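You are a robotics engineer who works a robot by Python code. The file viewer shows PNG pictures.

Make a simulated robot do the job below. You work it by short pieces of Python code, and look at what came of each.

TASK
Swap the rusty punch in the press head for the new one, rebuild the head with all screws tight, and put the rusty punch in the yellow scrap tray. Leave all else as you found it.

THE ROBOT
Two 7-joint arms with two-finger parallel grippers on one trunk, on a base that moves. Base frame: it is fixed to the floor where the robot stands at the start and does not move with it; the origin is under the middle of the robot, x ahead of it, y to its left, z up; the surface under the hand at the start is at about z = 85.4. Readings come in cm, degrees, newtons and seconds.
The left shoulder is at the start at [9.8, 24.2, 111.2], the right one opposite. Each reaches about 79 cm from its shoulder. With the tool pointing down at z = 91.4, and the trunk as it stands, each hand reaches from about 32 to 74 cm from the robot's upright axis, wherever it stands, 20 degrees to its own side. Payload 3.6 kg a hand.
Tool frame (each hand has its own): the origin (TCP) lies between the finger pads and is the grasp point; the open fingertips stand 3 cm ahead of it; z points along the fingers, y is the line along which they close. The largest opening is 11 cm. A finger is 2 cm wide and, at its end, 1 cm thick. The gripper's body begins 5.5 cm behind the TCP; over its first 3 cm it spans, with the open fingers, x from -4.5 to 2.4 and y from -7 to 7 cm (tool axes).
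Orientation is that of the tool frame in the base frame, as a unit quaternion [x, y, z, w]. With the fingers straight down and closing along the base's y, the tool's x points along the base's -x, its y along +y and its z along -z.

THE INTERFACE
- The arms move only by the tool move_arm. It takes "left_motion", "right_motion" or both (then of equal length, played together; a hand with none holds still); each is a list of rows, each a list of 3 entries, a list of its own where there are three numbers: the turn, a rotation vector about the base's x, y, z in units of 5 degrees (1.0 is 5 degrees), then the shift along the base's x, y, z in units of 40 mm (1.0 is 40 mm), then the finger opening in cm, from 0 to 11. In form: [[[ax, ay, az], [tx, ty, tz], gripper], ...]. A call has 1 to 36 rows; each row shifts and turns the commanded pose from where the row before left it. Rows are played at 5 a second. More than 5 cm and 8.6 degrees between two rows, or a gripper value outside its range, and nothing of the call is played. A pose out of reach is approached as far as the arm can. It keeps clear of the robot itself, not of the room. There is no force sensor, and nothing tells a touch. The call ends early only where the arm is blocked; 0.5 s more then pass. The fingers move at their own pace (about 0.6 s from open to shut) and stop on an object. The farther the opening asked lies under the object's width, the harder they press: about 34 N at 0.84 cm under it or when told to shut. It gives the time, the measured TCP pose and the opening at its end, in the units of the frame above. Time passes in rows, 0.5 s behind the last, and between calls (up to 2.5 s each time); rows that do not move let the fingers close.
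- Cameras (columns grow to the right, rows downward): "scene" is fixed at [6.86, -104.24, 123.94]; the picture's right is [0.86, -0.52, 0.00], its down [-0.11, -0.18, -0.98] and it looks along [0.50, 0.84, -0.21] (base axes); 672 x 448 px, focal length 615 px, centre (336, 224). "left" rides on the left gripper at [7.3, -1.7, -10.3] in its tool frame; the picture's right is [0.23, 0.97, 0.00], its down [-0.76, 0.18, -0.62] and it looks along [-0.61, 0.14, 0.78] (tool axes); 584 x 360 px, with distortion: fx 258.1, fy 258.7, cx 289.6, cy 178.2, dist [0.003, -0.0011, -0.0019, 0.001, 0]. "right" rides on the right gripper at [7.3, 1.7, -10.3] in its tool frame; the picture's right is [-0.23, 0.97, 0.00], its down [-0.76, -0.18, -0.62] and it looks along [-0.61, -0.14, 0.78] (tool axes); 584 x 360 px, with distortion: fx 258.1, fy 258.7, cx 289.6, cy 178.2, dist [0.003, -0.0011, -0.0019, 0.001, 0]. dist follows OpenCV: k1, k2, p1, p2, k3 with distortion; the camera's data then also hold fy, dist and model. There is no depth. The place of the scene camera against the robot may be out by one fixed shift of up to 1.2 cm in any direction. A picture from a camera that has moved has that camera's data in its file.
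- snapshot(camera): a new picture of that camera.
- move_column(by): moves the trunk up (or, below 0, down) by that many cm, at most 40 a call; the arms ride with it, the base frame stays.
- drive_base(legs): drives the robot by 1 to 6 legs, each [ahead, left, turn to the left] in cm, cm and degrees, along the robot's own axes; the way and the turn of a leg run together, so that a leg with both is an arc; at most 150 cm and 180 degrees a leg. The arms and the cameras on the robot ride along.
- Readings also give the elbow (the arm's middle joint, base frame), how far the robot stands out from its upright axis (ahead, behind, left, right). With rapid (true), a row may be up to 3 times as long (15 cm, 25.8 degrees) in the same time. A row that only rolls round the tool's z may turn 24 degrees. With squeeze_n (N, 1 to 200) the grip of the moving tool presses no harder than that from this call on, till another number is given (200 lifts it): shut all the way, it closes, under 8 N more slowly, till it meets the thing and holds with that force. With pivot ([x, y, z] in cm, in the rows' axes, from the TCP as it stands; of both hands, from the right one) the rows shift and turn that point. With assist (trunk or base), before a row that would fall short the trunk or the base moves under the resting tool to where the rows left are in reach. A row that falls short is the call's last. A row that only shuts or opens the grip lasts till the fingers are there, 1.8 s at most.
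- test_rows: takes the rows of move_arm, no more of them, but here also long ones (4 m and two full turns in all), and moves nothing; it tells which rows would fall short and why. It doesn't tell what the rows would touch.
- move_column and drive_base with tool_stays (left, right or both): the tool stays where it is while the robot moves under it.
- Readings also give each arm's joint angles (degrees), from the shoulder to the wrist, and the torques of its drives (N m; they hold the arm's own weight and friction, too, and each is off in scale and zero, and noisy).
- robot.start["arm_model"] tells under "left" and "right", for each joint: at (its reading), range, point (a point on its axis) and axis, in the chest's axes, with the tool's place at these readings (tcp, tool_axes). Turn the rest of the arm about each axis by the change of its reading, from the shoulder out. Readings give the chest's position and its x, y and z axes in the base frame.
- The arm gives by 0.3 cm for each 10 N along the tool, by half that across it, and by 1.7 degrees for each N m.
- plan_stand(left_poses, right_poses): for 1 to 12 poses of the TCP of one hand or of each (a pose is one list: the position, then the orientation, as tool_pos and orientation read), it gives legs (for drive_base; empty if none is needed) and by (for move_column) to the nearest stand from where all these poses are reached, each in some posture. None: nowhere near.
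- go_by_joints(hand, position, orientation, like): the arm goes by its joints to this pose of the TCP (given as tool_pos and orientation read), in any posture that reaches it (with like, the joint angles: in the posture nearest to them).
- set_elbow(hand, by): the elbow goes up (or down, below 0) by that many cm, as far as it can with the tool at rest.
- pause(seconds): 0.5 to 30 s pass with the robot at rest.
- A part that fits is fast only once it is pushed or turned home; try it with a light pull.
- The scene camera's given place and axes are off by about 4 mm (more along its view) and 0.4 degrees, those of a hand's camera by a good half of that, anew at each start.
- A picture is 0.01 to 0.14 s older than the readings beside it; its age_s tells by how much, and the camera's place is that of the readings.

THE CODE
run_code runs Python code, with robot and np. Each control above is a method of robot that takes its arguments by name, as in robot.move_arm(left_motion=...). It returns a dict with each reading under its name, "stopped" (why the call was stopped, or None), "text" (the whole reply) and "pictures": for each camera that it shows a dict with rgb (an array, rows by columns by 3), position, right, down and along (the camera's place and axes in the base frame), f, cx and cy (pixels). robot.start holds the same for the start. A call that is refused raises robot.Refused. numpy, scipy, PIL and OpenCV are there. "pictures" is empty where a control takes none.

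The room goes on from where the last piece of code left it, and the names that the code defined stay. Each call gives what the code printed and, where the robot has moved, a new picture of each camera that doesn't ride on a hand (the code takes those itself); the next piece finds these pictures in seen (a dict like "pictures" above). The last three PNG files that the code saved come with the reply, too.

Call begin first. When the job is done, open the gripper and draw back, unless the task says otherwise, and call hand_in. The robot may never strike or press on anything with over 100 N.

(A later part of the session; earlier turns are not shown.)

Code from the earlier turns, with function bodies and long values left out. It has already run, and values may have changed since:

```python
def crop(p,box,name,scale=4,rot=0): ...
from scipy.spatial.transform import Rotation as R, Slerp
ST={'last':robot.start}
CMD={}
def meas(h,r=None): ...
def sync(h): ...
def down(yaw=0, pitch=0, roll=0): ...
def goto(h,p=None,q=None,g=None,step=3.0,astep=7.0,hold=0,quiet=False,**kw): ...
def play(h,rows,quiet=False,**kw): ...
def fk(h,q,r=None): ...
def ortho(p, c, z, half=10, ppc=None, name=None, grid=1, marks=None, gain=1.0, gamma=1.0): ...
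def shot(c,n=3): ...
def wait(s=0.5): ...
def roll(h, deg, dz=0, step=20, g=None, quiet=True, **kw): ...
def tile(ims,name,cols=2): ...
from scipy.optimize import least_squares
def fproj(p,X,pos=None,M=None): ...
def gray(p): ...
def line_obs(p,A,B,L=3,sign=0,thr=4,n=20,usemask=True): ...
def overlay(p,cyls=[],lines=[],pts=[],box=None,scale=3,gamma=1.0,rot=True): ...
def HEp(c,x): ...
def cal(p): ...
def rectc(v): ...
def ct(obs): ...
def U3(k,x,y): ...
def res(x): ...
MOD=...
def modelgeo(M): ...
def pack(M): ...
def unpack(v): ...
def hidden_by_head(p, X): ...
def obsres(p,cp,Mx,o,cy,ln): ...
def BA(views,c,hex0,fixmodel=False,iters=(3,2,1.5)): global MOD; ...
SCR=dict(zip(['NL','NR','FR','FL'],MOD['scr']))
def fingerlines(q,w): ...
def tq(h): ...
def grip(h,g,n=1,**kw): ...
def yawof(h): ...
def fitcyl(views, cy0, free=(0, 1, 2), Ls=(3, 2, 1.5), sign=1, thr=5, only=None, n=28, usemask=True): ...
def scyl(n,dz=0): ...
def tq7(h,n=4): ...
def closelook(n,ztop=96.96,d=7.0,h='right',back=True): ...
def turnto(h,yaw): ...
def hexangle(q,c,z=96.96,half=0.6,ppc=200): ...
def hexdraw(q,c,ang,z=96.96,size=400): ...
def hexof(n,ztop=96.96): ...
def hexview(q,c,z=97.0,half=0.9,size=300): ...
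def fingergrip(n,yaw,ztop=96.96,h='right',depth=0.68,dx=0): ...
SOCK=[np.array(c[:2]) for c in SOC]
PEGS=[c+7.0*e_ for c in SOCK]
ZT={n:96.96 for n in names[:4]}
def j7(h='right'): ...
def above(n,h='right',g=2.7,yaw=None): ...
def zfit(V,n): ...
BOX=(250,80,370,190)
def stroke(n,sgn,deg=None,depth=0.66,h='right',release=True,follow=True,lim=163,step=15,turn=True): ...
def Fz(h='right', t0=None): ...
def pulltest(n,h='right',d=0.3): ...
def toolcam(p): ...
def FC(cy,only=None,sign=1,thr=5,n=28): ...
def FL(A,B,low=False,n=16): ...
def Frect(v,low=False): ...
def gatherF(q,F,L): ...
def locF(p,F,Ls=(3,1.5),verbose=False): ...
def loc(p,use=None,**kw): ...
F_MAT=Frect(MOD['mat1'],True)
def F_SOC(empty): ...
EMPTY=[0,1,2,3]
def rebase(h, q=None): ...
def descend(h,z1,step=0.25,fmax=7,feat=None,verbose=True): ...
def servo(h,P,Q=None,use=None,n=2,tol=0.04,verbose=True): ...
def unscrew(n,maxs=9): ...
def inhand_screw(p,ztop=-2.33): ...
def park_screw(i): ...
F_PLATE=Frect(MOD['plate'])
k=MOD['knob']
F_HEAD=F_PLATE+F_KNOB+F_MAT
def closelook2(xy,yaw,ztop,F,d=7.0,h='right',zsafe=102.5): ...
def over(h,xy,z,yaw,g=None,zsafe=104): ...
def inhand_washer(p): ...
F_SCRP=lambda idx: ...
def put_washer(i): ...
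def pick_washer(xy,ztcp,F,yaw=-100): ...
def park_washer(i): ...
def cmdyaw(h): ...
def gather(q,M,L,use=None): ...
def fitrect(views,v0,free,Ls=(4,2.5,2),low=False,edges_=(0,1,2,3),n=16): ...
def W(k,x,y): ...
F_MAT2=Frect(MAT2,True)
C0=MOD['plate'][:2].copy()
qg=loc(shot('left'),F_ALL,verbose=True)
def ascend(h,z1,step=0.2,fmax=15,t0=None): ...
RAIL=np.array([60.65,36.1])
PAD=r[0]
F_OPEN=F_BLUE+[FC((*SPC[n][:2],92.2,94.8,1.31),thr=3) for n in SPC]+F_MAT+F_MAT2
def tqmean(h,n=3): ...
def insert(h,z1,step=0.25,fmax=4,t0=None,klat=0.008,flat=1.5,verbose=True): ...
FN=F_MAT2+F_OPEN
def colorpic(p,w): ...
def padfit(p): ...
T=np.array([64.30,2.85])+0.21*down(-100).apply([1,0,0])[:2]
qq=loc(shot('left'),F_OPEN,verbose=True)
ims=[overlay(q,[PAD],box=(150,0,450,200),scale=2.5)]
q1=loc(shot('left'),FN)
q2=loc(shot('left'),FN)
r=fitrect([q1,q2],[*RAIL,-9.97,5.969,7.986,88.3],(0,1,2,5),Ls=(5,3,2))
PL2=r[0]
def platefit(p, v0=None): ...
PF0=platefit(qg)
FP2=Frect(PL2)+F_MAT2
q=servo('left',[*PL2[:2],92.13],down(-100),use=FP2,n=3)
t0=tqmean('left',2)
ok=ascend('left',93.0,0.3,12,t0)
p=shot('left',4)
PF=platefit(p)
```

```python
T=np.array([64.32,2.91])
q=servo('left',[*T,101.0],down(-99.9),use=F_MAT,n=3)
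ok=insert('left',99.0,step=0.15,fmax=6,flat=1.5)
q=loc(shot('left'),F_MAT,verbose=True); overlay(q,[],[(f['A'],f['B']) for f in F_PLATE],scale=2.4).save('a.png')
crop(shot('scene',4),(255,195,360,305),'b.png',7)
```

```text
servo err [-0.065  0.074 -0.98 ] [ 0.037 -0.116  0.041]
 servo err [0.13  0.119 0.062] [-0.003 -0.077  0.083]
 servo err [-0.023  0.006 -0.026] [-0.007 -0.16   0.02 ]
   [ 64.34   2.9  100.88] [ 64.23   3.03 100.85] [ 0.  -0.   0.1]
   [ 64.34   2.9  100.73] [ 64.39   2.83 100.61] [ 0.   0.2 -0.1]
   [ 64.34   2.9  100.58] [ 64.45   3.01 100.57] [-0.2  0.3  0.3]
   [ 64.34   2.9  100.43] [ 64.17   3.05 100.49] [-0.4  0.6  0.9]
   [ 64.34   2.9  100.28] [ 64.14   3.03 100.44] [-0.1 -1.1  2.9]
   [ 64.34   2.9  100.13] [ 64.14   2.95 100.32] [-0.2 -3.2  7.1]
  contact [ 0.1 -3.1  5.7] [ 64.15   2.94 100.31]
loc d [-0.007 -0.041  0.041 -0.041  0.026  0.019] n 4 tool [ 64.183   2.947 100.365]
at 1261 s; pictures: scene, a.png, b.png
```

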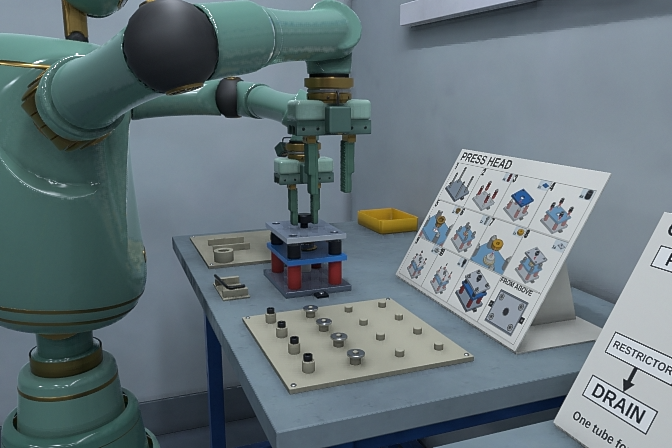

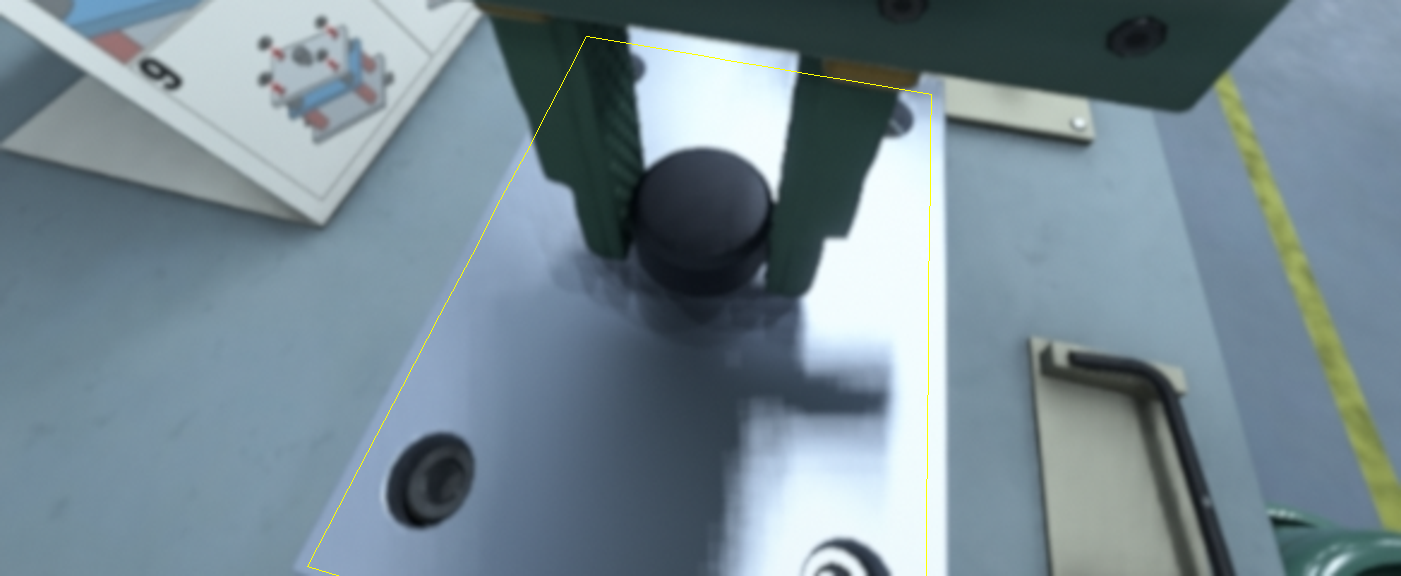

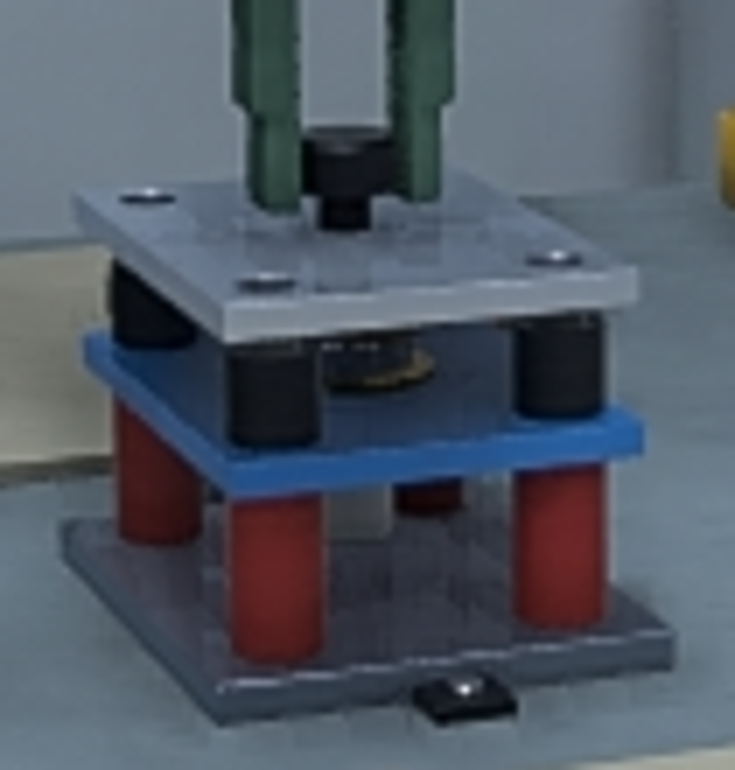

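```python
def wrench(h,t0):
    r=ST['last']; p,M,ax,pts=fk(h,r[h+'_joint angles']); J=np.array([np.r_[np.cross(ax[i],p-pts[i])/100,ax[i]] for i in range(7)])
    dt=np.array(r[h+'_joint torques'])-t0; w=1/np.array([.4,.4,.25,.25,.06,.06,.04])
    return -np.linalg.lstsq(J*w[:,None],dt*w,rcond=None)[0]
tc_=tqmean('left',3); pc=meas('left')[0]
play('left',[[[0,0,0],[0,0,0.5/4],0]]); t0=tqmean('left',4)
print('wrench was',-wrench('left',tc_))
ps=[]
play('left',[[[0,0,0],[0.10/4,-0.06/4,0],0]]); wait()
for i in range(2): ps.append(loc(shot('left',1),F_MAT)['tool'][0]); 
print(ps,meas('left')[0]); rebase('left'); CMD['left'][0][2]=100.65
ok=insert('left',99.0,step=0.12,fmax=7,flat=1.5,t0=t0)
print(wrench('left',t0))
q=loc(shot('left'),F_MAT,verbose=True); overlay(q,[],[(f['A'],f['B']) for f in F_PLATE],scale=2.4).save('a.png')
crop(shot('scene',4),(255,195,360,305),'b.png',7)
```

```text
left t=1263.5 pos [ 64.22   3.1  100.54] err [-0.123  0.196 -0.086] rerr [0.007 0.001 0.103] w 3.16 stopped None
wrench was [ 0.208 -3.042  6.01  -0.239 -0.014 -0.032]
left t=1266.0 pos [ 64.54   2.92 100.61] err [ 0.097  0.076 -0.016] rerr [ 0.081 -0.086  0.103] w 3.16 stopped None
[array([ 64.479,   2.938, 100.655]), array([ 64.473,   2.941, 100.657])] [ 64.52   2.91 100.61]
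   [ 64.52   2.91 100.53] [ 64.35   2.91 100.47] [ 0.3 -0.3 -0.8]
   [ 64.52   2.91 100.41] [ 64.35   2.94 100.42] [-0.5  0.4  0.6]
   [ 64.52   2.91 100.29] [ 64.28   2.94 100.33] [-0.7 -0.3  3.2]
   [ 64.52   2.91 100.17] [64.34  2.84 99.98] [-0.2 -1.2 -0.1]
   [ 64.52   2.91 100.05] [64.34  2.83 99.97] [-0.1 -0.7  1.3]
   [64.52  2.91 99.93] [64.33  2.83 99.89] [ 0.4 -1.5 -0.5]
   [64.52  2.9  99.81] [64.33  2.96 99.7 ] [-0.1 -0.7  0.2]
   [64.52  2.9  99.69] [64.38  2.95 99.68] [-1.9 -1.4 -0. ]
   [64.51  2.89 99.57] [64.28  2.93 99.65] [-0.9 -0.   1.2]
   [64.51  2.89 99.45] [64.28  2.93 99.65] [ 0.5 -0.3  4.1]
   [64.51  2.89 99.33] [64.26  2.93 99.64] [ 1.7 -2.8  6.1]
   [64.52  2.86 99.21] [64.24  2.94 99.64] [ 2.3 -2.2 11.1]
  contact [ 1.1 -0.4 11.2] [64.24  2.94 99.64]
[ 0.855 -0.072 11.259 -0.045 -0.056  0.055]
loc d [-0.002 -0.009  0.009 -0.009  0.006  0.005] n 3 tool [64.299  2.878 99.569]
at 1273 s; pictures: scene, a.png, b.png
```

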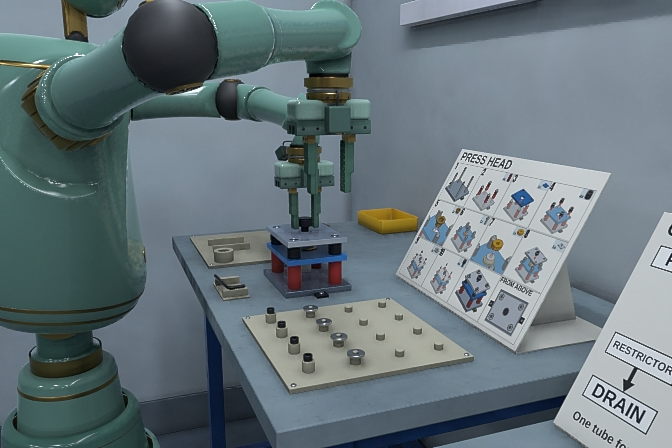

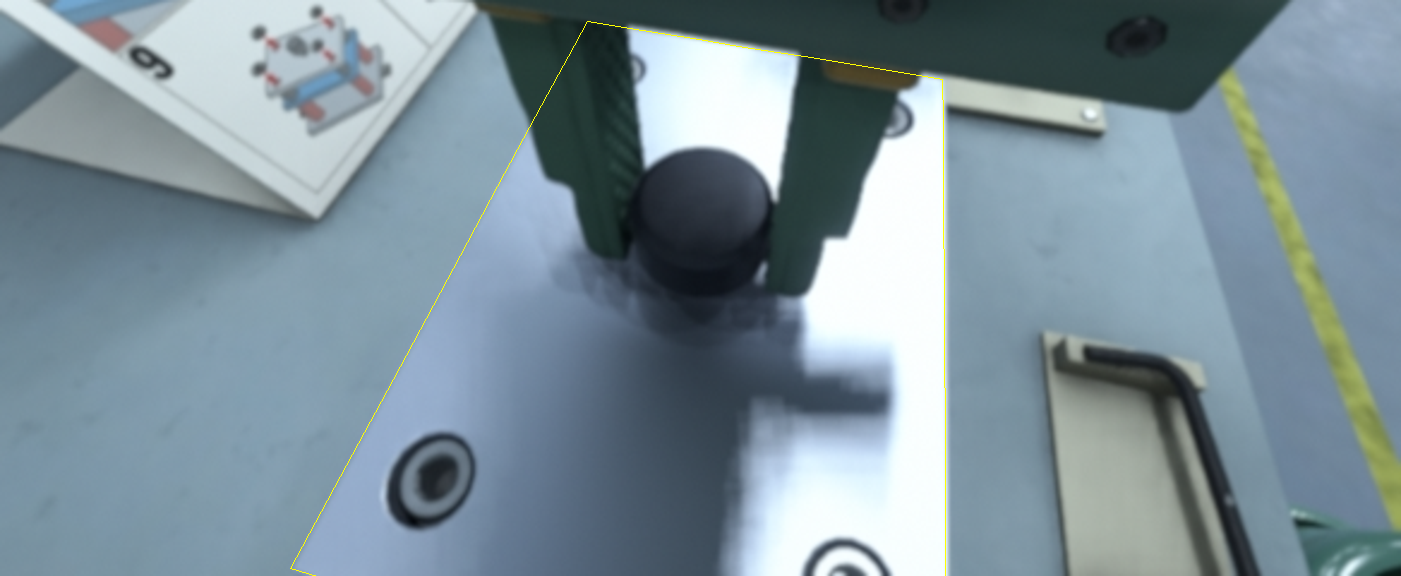

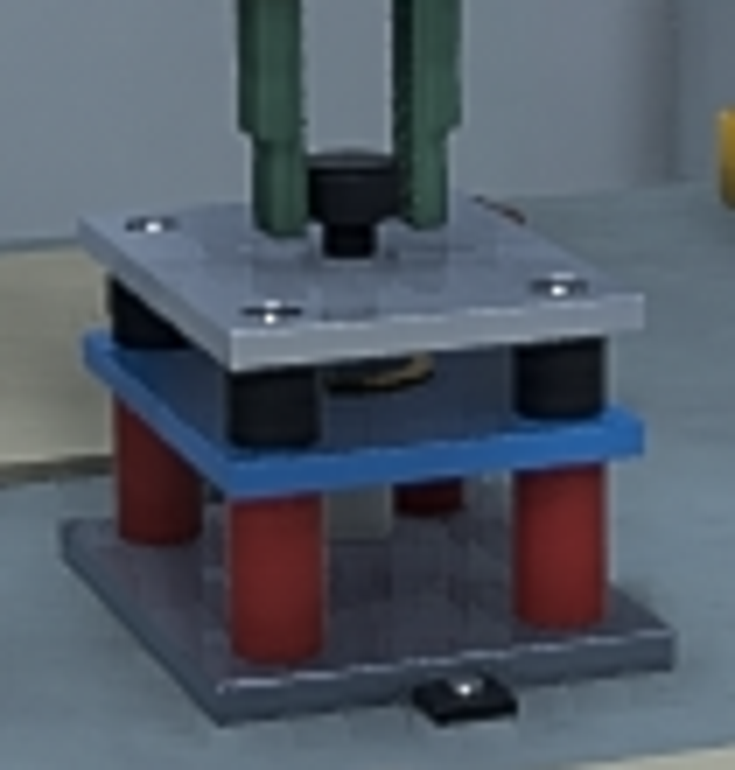

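```python
play('left',[[[0,0,0],[0,0,0.2/4],0]],quiet=True); grip('left',5.5,quiet=True); wait(); rebase('left')
goto('left',[*C0,106],step=1.5,quiet=True); goto('left',[66,36,110],down(-60),quiet=True)
wait(); sync('right')
VR=[]
goto('right',[*C0,108],down(-100),g=11,quiet=True)
for yaw,pitch in [(-10,0),(-100,0),(-190,0),(-280,0)]:
    turnto('right',yaw); goto('right',[*C0,104.5],down(yaw,pitch),quiet=True); wait(); VR.append(loc(shot('right'),F_MAT+F_MAT2+F_HEAD))
r=fitrect(VR,MOD['plate'],(0,1,2,5),Ls=(3,2)); print(r,MOD['plate']); PL3=r[0]
F_PLATE=Frect(PL3); F_KNOB=[FC((*PL3[:2],k[2]-1.2,k[2],k[3]),'top',n=40)] if (k:=MOD['knob']) is not None else []
F_HEAD=F_PLATE+F_KNOB+F_MAT+F_MAT2
VR=[loc(p,F_HEAD) for p in VR]
HOLE={}
for n in SCR:
    r=fitcyl(VR,(*SCR[n],95,95.7,0.36),free=(0,1,3),only='fulltop',sign=1,Ls=(2,1.5),thr=3,n=24); print(n,r,r[0][:2]-SCR[n]); HOLE[n]=r[0]
tile([overlay(q,list(HOLE.values()),box=(140,0,440,200),scale=2.6) for q in VR],'a.png')
```

```text
(array([64.325,  2.934, -9.92 ,  5.969,  7.986, 95.794]), 0.11683514268207085, 186) [64.322  2.927 -9.972  5.969  7.986 95.803]
NL (array([61.237,  9.481, 95.   , 95.7  ,  0.43 ]), 0.24782671793647923, 79) [ 0.01  -0.093]
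NR (array([59.155, -2.271, 95.   , 95.7  ,  0.414]), 0.1516973312171544, 69) [-0.001 -0.026]
FR (array([67.386, -3.732, 95.   , 95.7  ,  0.421]), 0.1480419326151679, 88) [-0.044 -0.033]
FL (array([69.476,  8.04 , 95.   , 95.7  ,  0.423]), 0.10102530988095555, 57) [-0.027 -0.084]
at 1292 s; pictures: scene, a.png
```

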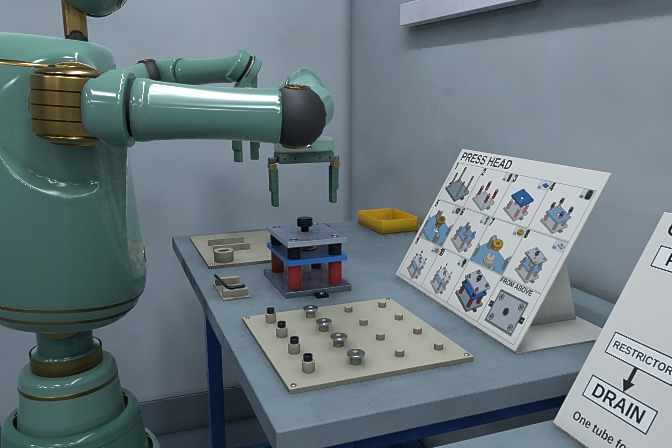

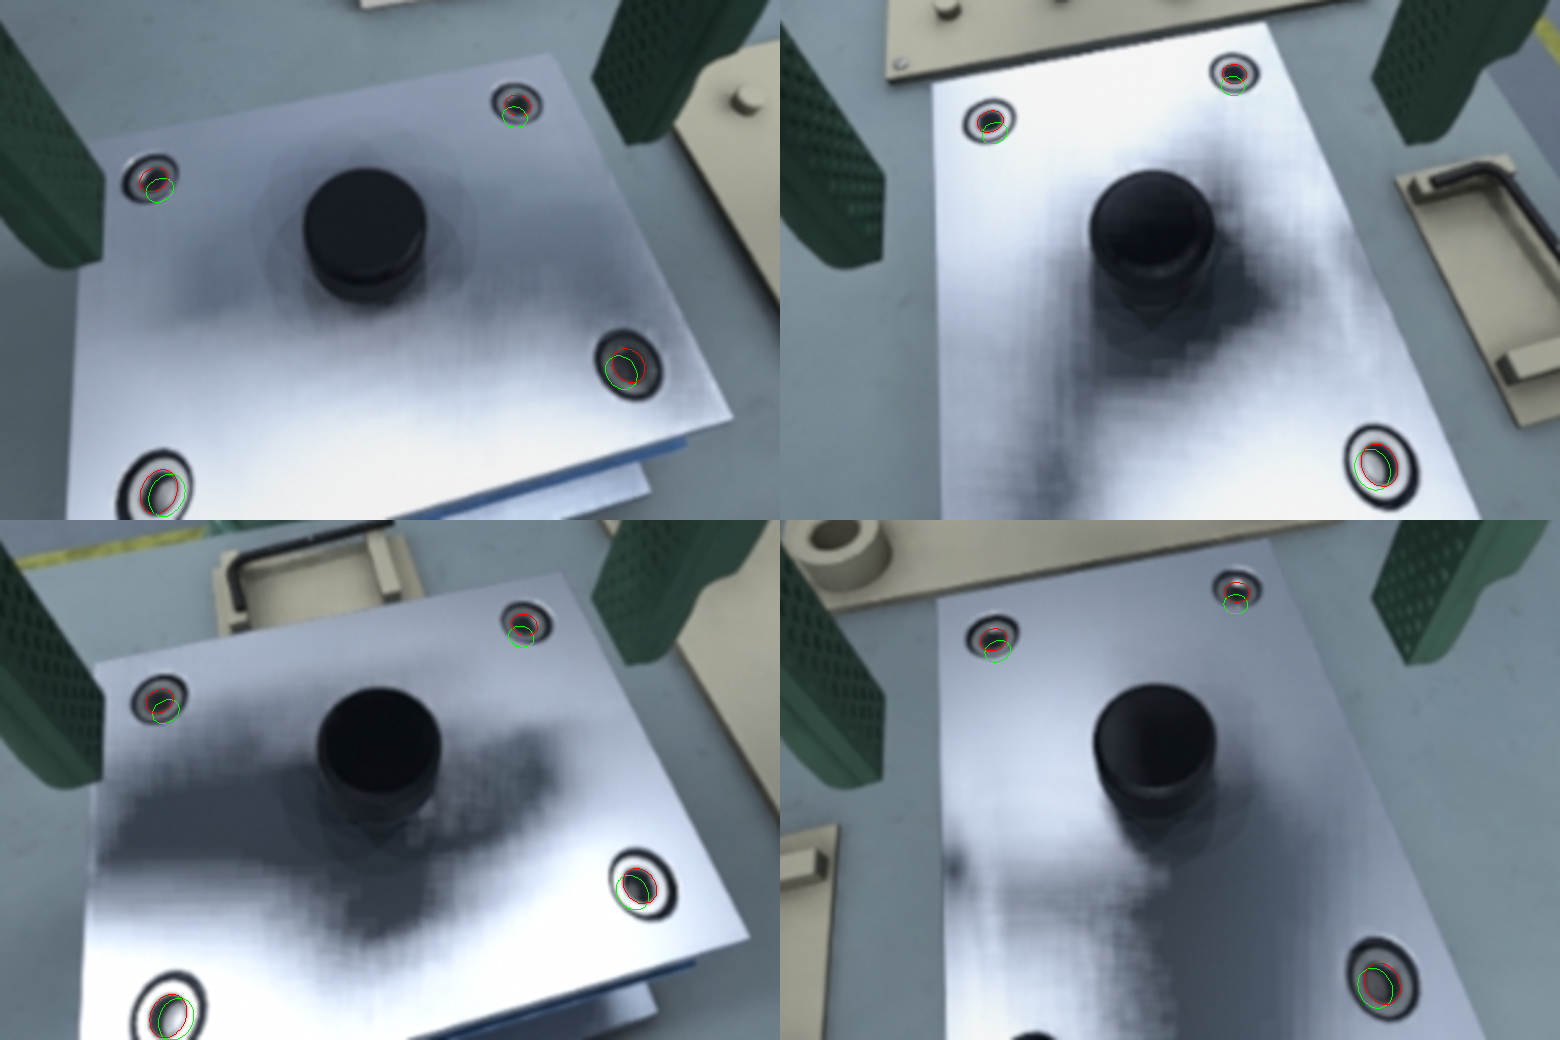

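```python
IM=[]
def fetch_washer(i,n):
    over('right',PEGS[i],93.2,-100,g=3.5)
    q=loc(shot('right'),F_MAT)
    r=fitcyl([q],(*PEGS[i],87.0,87.33,1.3),free=(0,1),sign=0,Ls=(3,2),thr=3,n=40); print('on peg',r[0][:2]-PEGS[i],r[1:]); c=r[0][:2]
    assert np.linalg.norm(c-PEGS[i])<0.3
    c=(c+PEGS[i])/2
    goto('right',[*c,90.9],step=1.2,quiet=True); wait()
    q=servo('right',[*c,90.03],down(-100),use=F_MAT,n=3,tol=0.05,verbose=False); print('at',q['tool'][0]-[*c,90.03])
    grip('right',2.9,quiet=True); grip('right',0,squeeze_n=18,quiet=True); wait(1)
    goto('right',CMD['right'][0]+[0,0,1],step=0.3,quiet=True); goto('right',CMD['right'][0]+[0,0,2.5],step=1,quiet=True); wait()
    w=ST['last']['right_width']; assert 2.4<w<2.7
    dx,im=inhand_washer(shot('right')); print('w',w,'dx',dx); IM.append(im); assert abs(dx)<0.25
    T=SCR[n]+down(-100).apply([dx-0.01,0,0])[:2]
    over('right',T,100.2,-100)
    q=servo('right',[*T,99.3],down(-100),use=F_HEAD,n=3,tol=0.035,verbose=False); print('hover',q['tool'][0]-[*T,99.3])
    ok=descend('right',98.5,step=0.1,fmax=1.8,verbose=False); assert not ok
    q=loc(shot('right'),F_HEAD); print('down',q['tool'][0]-[*T,98.85]); IM.append(overlay(q,[(*SCR[n],95.8,96.13,1.3),(*SCR[n],95.8,96.13,.45)],box=BOX,scale=3,gamma=0.7))
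    assert q['tool'][0][2]<99.05
    grip('right',3.2,quiet=True); goto('right',CMD['right'][0]+[0,0,3],step=1,quiet=True); wait()
    q=loc(shot('right'),F_HEAD); IM.append(overlay(q,[(*SCR[n],95.8,96.13,1.3),(*SCR[n],95.8,96.13,.45)],box=(250,50,370,160),scale=3,gamma=0.7))
    print('washer',fitcyl([q],(*SCR[n],95.8,96.13,1.3),free=(0,1),sign=0,Ls=(3,2),thr=3,n=40)[0][:2]-SCR[n])
    tile(IM,'a.png',3)
fetch_washer(0,'NR')
```

```text
on peg [0.026 0.069] (0.2876984201873414, 26)
at [-0.039 -0.12   0.012]
w 2.53 dx -0.05594217935543811
hover [-0.031 -0.076  0.003]
  contact [-0.4 -0.   1.5]
down [ 0.018 -0.105  0.018]
washer [ 0.009 -0.076]
at 1321 s; pictures: scene, a.png
```

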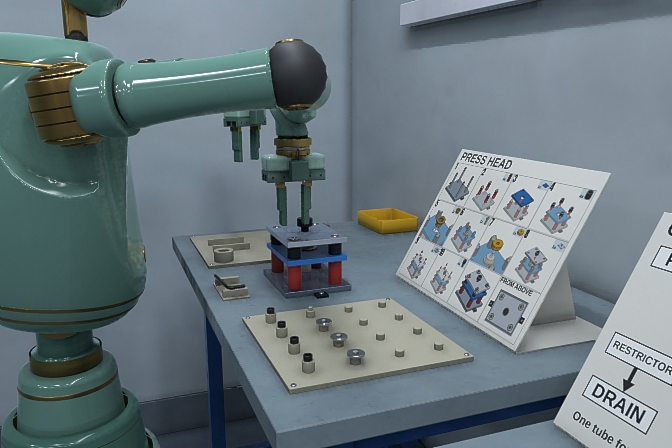

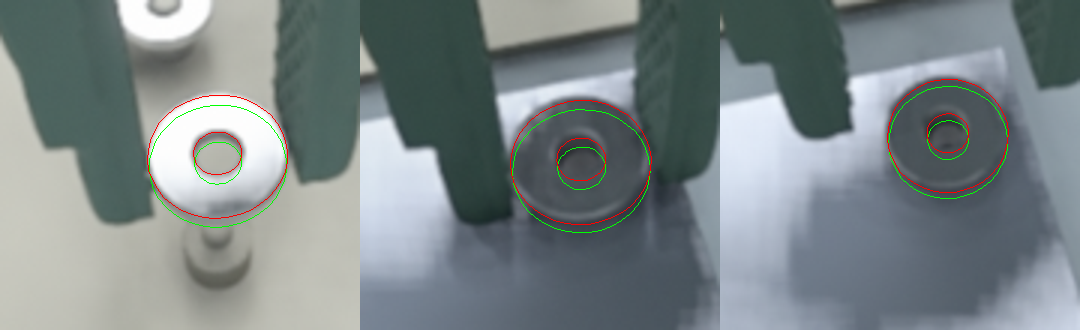

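```python
def servo_xy(h,T,z,Q,use,n=6,tol=0.035,ztol=0.07):
    for i in range(n+1):
        q=loc(shot(h,2),use); e=np.r_[T,z]-q['tool'][0]; rebase(h,q)
        if i==n or (np.abs(e[:2]).max()<tol and abs(e[2])<ztol): break
        assert np.linalg.norm(e)<1.0
        er=(Q*q['tool'][1].inv()).as_rotvec(degrees=True)*(0.5 if i==0 else 0)
        play(h,[[list(er/5),list(e*(0.9 if i==0 else 0.6)/4),CMD[h][2]]],quiet=True); wait()
    return q,-e
def washer_pos(n,yaws=(-100,-280)):
    V=[]
    for yaw in yaws:
        over('right',SCR[n],101.5,yaw,g=4,zsafe=max(101.5,min(CMD['right'][0][2],104)) if np.linalg.norm(CMD['right'][0][:2]-SCR[n])<1 else 104); V.append(loc(shot('right'),F_HEAD))
    r=fitcyl(V,(*SCR[n],95.8,96.12,1.3),free=(0,1),sign=0,Ls=(3,2),thr=3,n=40); return r[0][:2]-SCR[n],V
def place_held_washer(n,dx):
    T=SCR[n]+down(-100).apply([dx-0.01,0,0])[:2]
    q,e=servo_xy('right',T,98.92,down(-100),F_HEAD); print('release at',e)
    assert q['tool'][0][2]<99.05
    grip('right',3.2,quiet=True); goto('right',CMD['right'][0]+[0,0,2.6],step=1,quiet=True); wait()
    d,V=washer_pos(n); print(n,'washer off by',d)
    IM.extend([overlay(q,[(*SCR[n],95.8,96.12,1.3),(*SCR[n],95.8,96.12,.45)],box=(250,50,370,160),scale=3,gamma=0.7) for q in V])
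IM=[]
T=SCR['NR']+[0,-0.09]
goto('right',[*T,99.5],down(-100),g=3.3,quiet=True); wait()
q,e=servo_xy('right',T,98.88,down(-100),F_HEAD,tol=0.06,ztol=0.05); print(e)
grip('right',2.9,quiet=True); grip('right',0,squeeze_n=18,quiet=True); wait(1)
q=loc(shot('right'),F_HEAD); off=q['tool'][1].inv().apply(np.r_[T,0]-np.r_[q['tool'][0][:2],0]); print(off,inhand_washer(q)[0])
place_held_washer('NR',-off[0]); tile(IM,'a.png',4)
```

```text
[0.025 0.009 0.002]
[-0.056 -0.004  0.   ] -0.011091261476184203
release at [-0.023 -0.007  0.018]
NR washer off by [-0.031  0.115]
at 1337 s; pictures: scene, a.png
```

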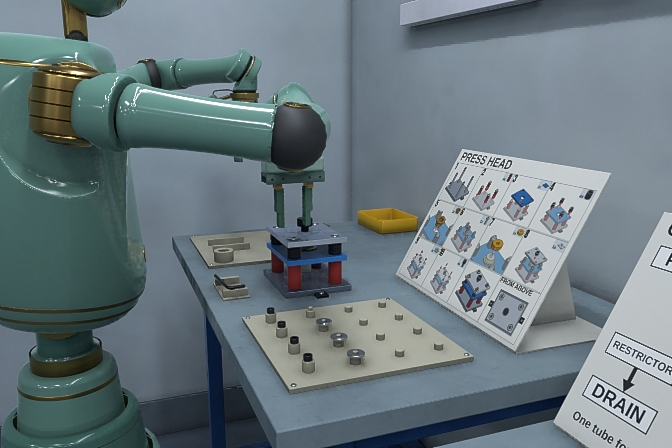

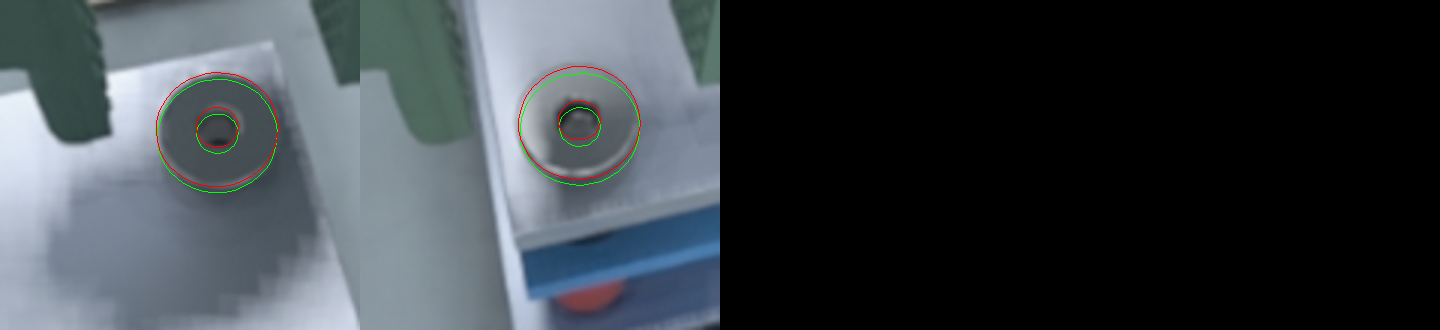

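```python
q=closelook2(SCR['NR'],-100,96.96,F_HEAD)
ortho(q,SCR['NR'],96.12,2,name='a.png',grid=0.5,gamma=0.8,marks=[(*SCR['NR'],1.3),(*SCR['NR'],0.45)])
```

```text
at 1343 s; pictures: scene, a.png
```

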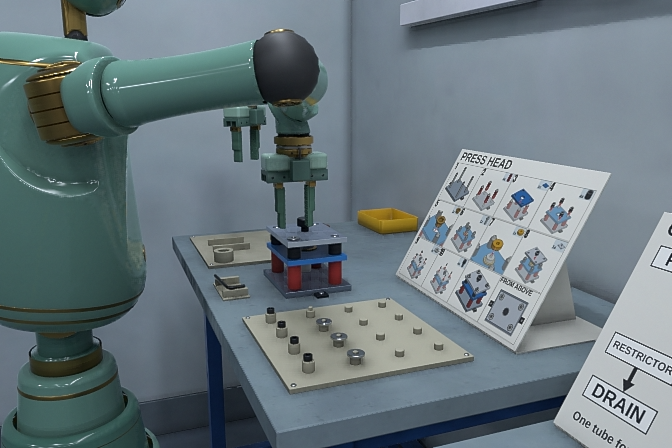

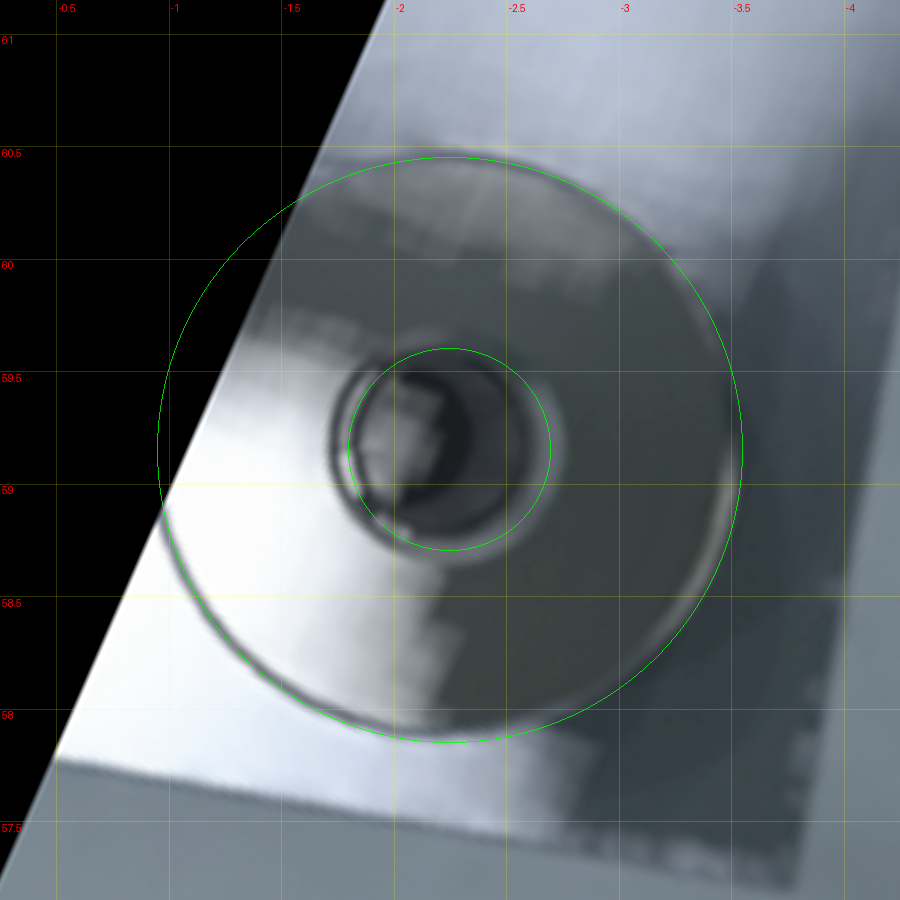

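```python
def fetch_washer(i,n):
    over('right',PEGS[i],93.2,-100,g=3.5)
    q=loc(shot('right'),F_MAT)
    r=fitcyl([q],(*PEGS[i],87.0,87.33,1.3),free=(0,1),sign=0,Ls=(3,2),thr=3,n=40); print('on peg',r[0][:2]-PEGS[i],r[1:]); c=r[0][:2]
    assert np.linalg.norm(c-PEGS[i])<0.3
    c=(c+PEGS[i])/2
    goto('right',[*c,90.7],step=1.2,quiet=True); wait()
    q,e=servo_xy('right',c,90.03,down(-100),F_MAT,tol=0.06,ztol=0.05); print('at',e)
    grip('right',2.9,quiet=True); grip('right',0,squeeze_n=18,quiet=True); wait(1)
    goto('right',CMD['right'][0]+[0,0,1],step=0.3,quiet=True); goto('right',CMD['right'][0]+[0,0,2.5],step=1,quiet=True); wait()
    w=ST['last']['right_width']; assert 2.4<w<2.7
    dx,im=inhand_washer(shot('right')); print('w',w,'dx',dx); assert abs(dx)<0.25
    T=SCR[n]+down(-100).apply([dx,0,0])[:2]
    over('right',T,99.7,-100)
    q,e=servo_xy('right',T,99.25,down(-100),F_HEAD,n=1)
    q,e=servo_xy('right',T,98.93,down(-100),F_HEAD); print('release at',e)
    assert q['tool'][0][2]<99.05
    grip('right',3.2,quiet=True); goto('right',CMD['right'][0]+[0,0,2.6],step=1,quiet=True)
    q=closelook2(SCR[n],-100 if n[1]=='R' else -280,96.96,F_HEAD)
    IM.append(ortho(q,SCR[n],96.12,1.7,ppc=150,grid=0,gamma=0.8,marks=[(*SCR[n],1.3),(*SCR[n],0.45)])); tile(IM,'a.png',3)
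IM=[]
fetch_washer(1,'FR'); fetch_washer(2,'NL'); fetch_washer(3,'FL')
```

```text
on peg [ 0.023 -0.051] (0.25021067310187883, 26)
at [-0.009  0.029  0.028]
w 2.5 dx 0.0820503868831732
release at [-0.022  0.01  -0.054]
on peg [ 0.031 -0.047] (0.22813036203332726, 26)
at [ 0.013 -0.008  0.015]
w 2.51 dx 0.1609104290358621
release at [0.007 0.007 0.048]
on peg [ 0.107 -0.005] (0.2984384638924957, 27)
at [ 0.002 -0.017  0.04 ]
w 2.5 dx 0.0303925742363402
release at [-0.034 -0.019  0.066]
at 1438 s; pictures: scene, a.png
```

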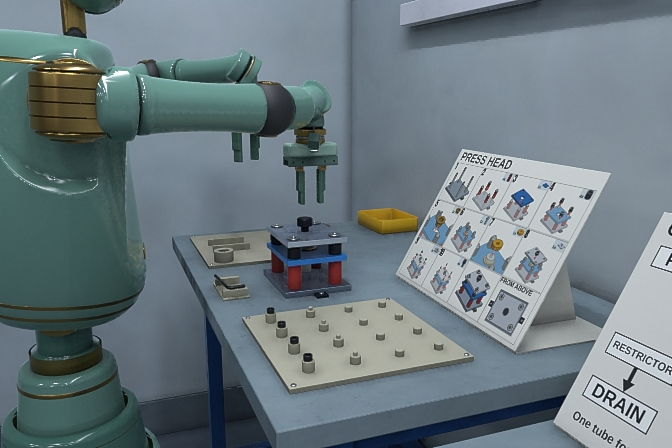

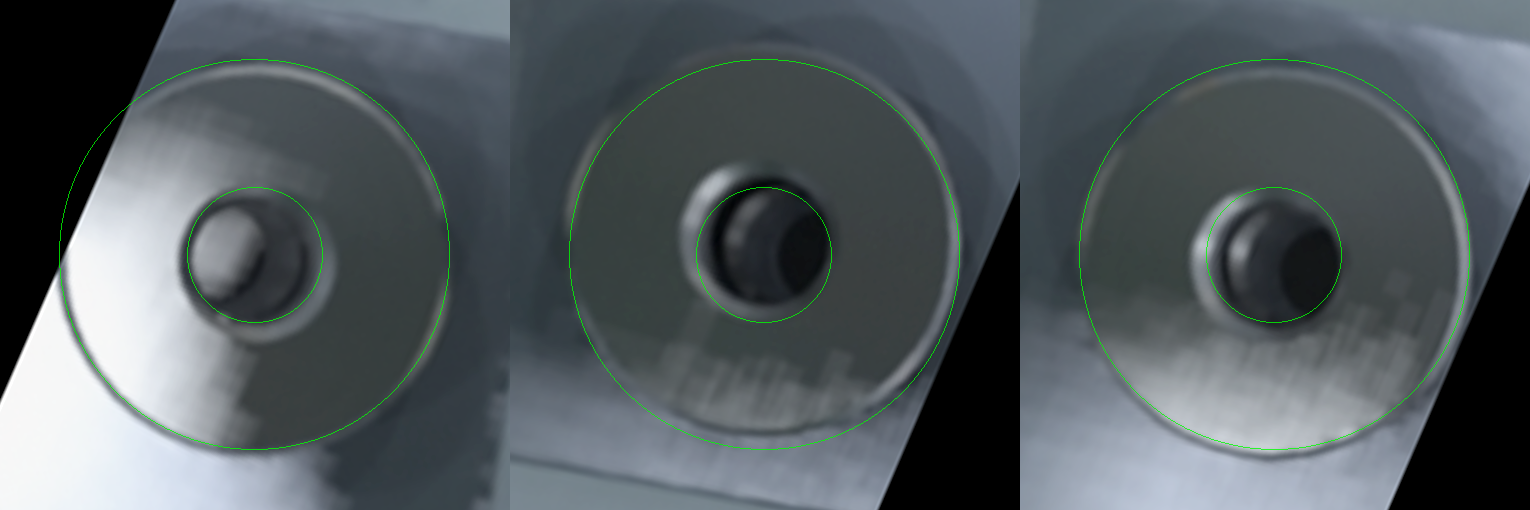

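```python
def fetch_screw(i):
    over('right',SOCK[i],93.5,-100,g=2.7)
    FM=F_MAT+F_SOC(EMPTY)
    q=loc(shot('right'),FM)
    r=fitcyl([q],(*SOCK[i],87.42,88.13,0.627),free=(0,1)); c=r[0][:2]; print('in socket',c-SOCK[i],r[1:]); assert np.linalg.norm(c-SOCK[i])<0.25
    c=SOCK[i]+0.6*(c-SOCK[i])
    goto('right',[*c,91.2],step=1.2,quiet=True); wait()
    q,e=servo_xy('right',c,90.47,down(-100),FM,tol=0.05,ztol=0.05); print('at',e)
    grip('right',1.8,quiet=True); grip('right',0,squeeze_n=200,quiet=True); wait()
    goto('right',CMD['right'][0]+[0,0,1.5],step=0.4,quiet=True); goto('right',CMD['right'][0]+[0,0,2],step=1,quiet=True); wait()
    EMPTY.append(i); w=ST['last']['right_width']; assert 1.0<w<1.35
    dx,im=inhand_screw(shot('right')); print('w',w,'dx',dx); IM.append(im); assert abs(dx)<0.2
    return dx
def start_screw(n,dx,yaw=-100):
    T=SCR[n]+down(yaw).apply([dx*0.8,0,0])[:2]
    over('right',T,101.6,yaw,zsafe=104.5)
    q,e=servo_xy('right',T,100.9,down(yaw),F_HEAD); print('hover',e); IM.append(overlay(q,box=BOX,scale=3,gamma=0.6))
    global T0
    T0=tqmean('right',3)
    ok=insert('right',99.3,step=0.12,fmax=2.5,t0=T0,flat=1.2)
    q=loc(shot('right'),F_HEAD); print('tool',q['tool'][0]-[*T,0]); IM.append(overlay(q,box=BOX,scale=3,gamma=0.6)); tile(IM,'a.png',3)
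    return q
IM=[]
dx=fetch_screw(0); q=start_screw('NR',dx)
```

```text
in socket [-0.024 -0.035] (0.22949255053560735, 28)
at [ 0.004 -0.044  0.001]
w 1.15 dx 0.01132868791834561
hover [ 0.05   0.036 -0.069]
   [ 59.21  -2.2  100.71] [ 59.24  -2.16 100.77] [-0.5 -0.   1.2]
   [ 59.21  -2.2  100.59] [ 59.14  -2.24 100.62] [-0.3 -0.2  0.4]
   [ 59.21  -2.2  100.47] [ 59.19  -2.28 100.43] [-0.1 -0.   0.6]
   [ 59.21  -2.2  100.35] [ 59.15  -2.23 100.38] [-0.2 -0.1  0.5]
   [ 59.21  -2.2  100.23] [ 59.33  -2.19 100.24] [-0.5 -0.2  0.6]
   [ 59.21  -2.2  100.11] [ 59.15  -2.21 100.35] [-0.1 -0.5  1.1]
   [59.21 -2.2  99.99] [ 59.43  -2.15 100.09] [-0.1 -0.6  0.9]
   [59.21 -2.2  99.87] [59.23 -2.15 99.97] [ 0.  -3.3 -0.4]
   [59.21 -2.23 99.75] [59.23 -2.15 99.97] [-1.1 -0.5  1.5]
   [59.2  -2.23 99.63] [59.23 -2.15 99.97] [-1.9 -1.2  5. ]
  contact [-1.4 -1.   3.8] [59.23 -2.15 99.97]
tool [-0.025 -0.023 99.902]
at 1474 s; pictures: scene, a.png
```

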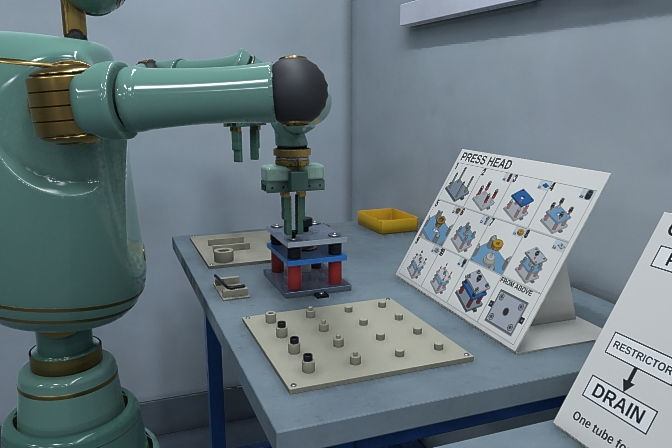

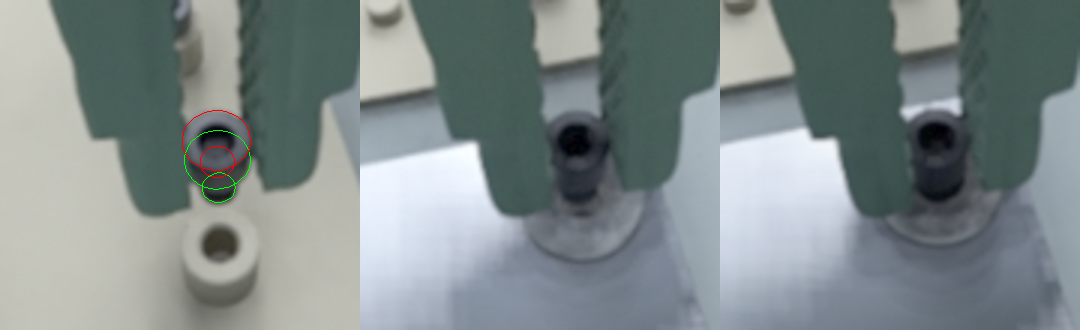

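```python
def catch_thread(n):
    roll('right',j7()+160,step=12); print(' back',Fz('right',T0).round(1),meas('right')[0])
    for i in range(4):
        roll('right',-80,dz=-0.028,step=12); print(' in',Fz('right',T0).round(1),meas('right')[0],tq('right')[6],ST['last']['right_width'])
    qa=loc(shot('right'),F_HEAD)
    play('right',[[[0,0,0],[0,0,0.38/4],0]],quiet=True); F=Fz('right',T0); qb=loc(shot('right'),F_HEAD)
    print(' pull',F.round(1),qa['tool'][0],qb['tool'][0])
    play('right',[[[0,0,0],[0,0,-0.2/4],0]],quiet=True)
    IM.extend([overlay(x_,box=BOX,scale=3,gamma=0.6) for x_ in (qa,qb)]); tile(IM,'a.png',3)
    return F,qa,qb
IM=[]
F,qa,qb=catch_thread('NR')
```

```text
back [-0.1 -2.7  2.7] [59.16 -2.25 99.75]
 in [-1.8  0.2  1.6] [59.19 -2.2  99.73] 0.22 1.16
 in [-1.  -0.3 -2.2] [59.17 -2.19 99.64] 0.18 1.16
 in [ 1.  -1.1 -2. ] [59.16 -2.24 99.61] 0.18 1.16
 in [-0.8 -4.3 -4.1] [59.17 -2.21 99.64] 0.18 1.16
 pull [ -0.8  -1.  -13.4] [59.246 -2.297 99.541] [59.259 -2.322 99.526]
at 1484 s; pictures: scene, a.png
```

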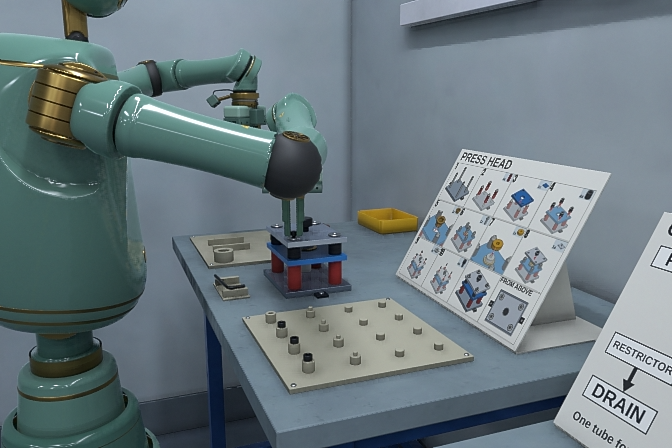

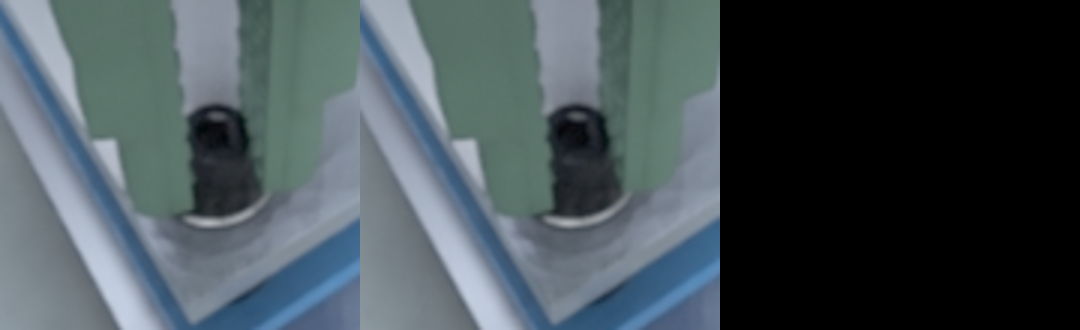

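```python
USE=F_HEAD
def rundown(n,z0=97.4):
    grip('right',2.7,quiet=True); ZT[n]=z0
    for i in range(7):
        if ZT[n]<97.0 and i>0: break
        ims=stroke(n,-1)
    ims=stroke(n,-1,turn=False); IM.extend(ims); tile(IM,'a.png',3)
IM=[]
rundown('NR')
```

```text
NR z 97.299 (exp 97.400, m 0.54 k 47) grip err [ 0.03 -0.   -0.08] w 1.14 1.14 tq 0.18
NR z 97.219 (exp 97.187, m 0.59 k 48) grip err [0.01 0.04 0.01] w 1.2 1.19 tq 0.18
NR z 97.174 (exp 97.107, m 0.44 k 62) grip err [ 0.03  0.03 -0.05] w 1.2 1.2 tq 0.18
NR z 97.069 (exp 97.062, m 0.44 k 66) grip err [ 0.02  0.03 -0.03] w 1.16 1.16 tq 0.2
NR z 97.006 (exp 96.960, m 0.59 k 72)
at 1545 s; pictures: scene, a.png
```

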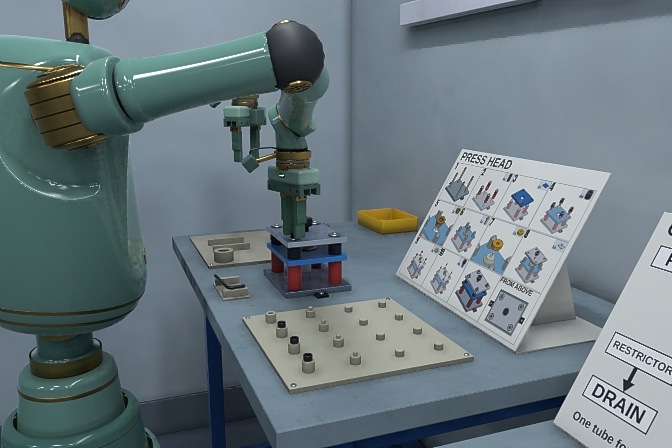

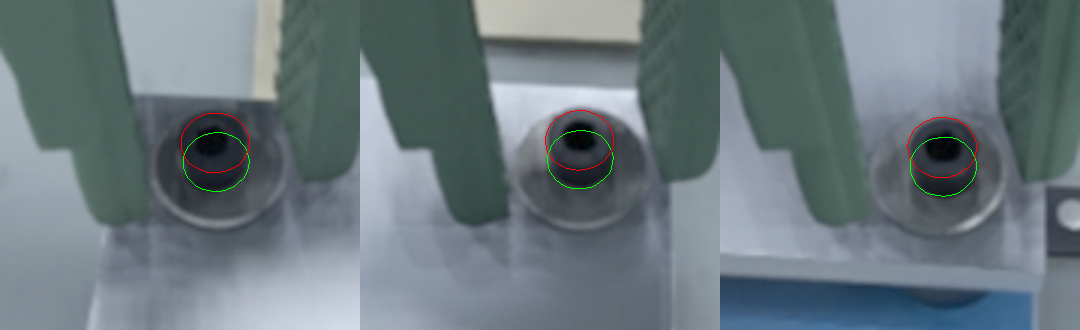

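```python
IM=[]
dx=fetch_screw(3); q=start_screw('FL',dx)
z=q['tool'][0][2]; print(z)
if z<100.05:
    F,qa,qb=catch_thread('FL')
```

```text
in socket [-0.012  0.061] (0.21796537930572635, 28)
at [-0.014 -0.039  0.039]
w 1.14 dx -0.025485378426526675
hover [-0.028  0.031  0.046]
   [ 69.47   8.13 100.83] [ 69.41   8.25 100.74] [-0.3 -0.3  0.7]
   [ 69.47   8.13 100.71] [ 69.52   8.08 100.74] [ 0.  -0.7  0.8]
   [ 69.47   8.13 100.59] [ 69.57   8.26 100.68] [-0.3 -0.3  0.5]
   [ 69.47   8.13 100.47] [ 69.51   8.17 100.67] [-0.1 -0.2  0.6]
   [ 69.47   8.13 100.35] [ 69.37   8.25 100.34] [-0.2 -0.3  0.5]
   [ 69.47   8.13 100.23] [ 69.48   8.11 100.19] [-0.4 -0.3  0.8]
   [ 69.47   8.13 100.11] [ 69.42   8.15 100.11] [ 0.1 -0.2  1.2]
   [69.47  8.13 99.99] [ 69.51   8.13 100.05] [-0.5  0.1  1. ]
   [69.47  8.13 99.87] [69.51  8.05 99.93] [-0.3 -0.5  0.5]
   [69.47  8.13 99.75] [69.5   8.03 99.79] [-0.  -2.6  2.6]
   [69.47  8.11 99.63] [69.5   8.03 99.79] [ 2.7 -1.   3.8]
  contact [ 3.1 -0.5  3.6] [69.49  8.02 99.79]
tool [-0.045 -0.064 99.81 ]
99.81037457824588
 back [-1.5  0.6  2.3] [69.49  8.19 99.68]
 in [0.2 3.1 1.4] [69.48  8.37 99.72] 0.17 1.15
 in [3.1 1.8 1.8] [69.55  8.18 99.71] 0.18 1.15
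 in [ 3.2 -2.1  2. ] [69.48  8.06 99.67] 0.21 1.15
 in [ 0.5 -3.9 -1.9] [69.37  8.07 99.65] 0.19 1.15
 pull [ 0.2 -3.5 -8.9] [69.371  7.972 99.649] [69.352  7.986 99.659]
at 1590 s; pictures: scene, a.png
```

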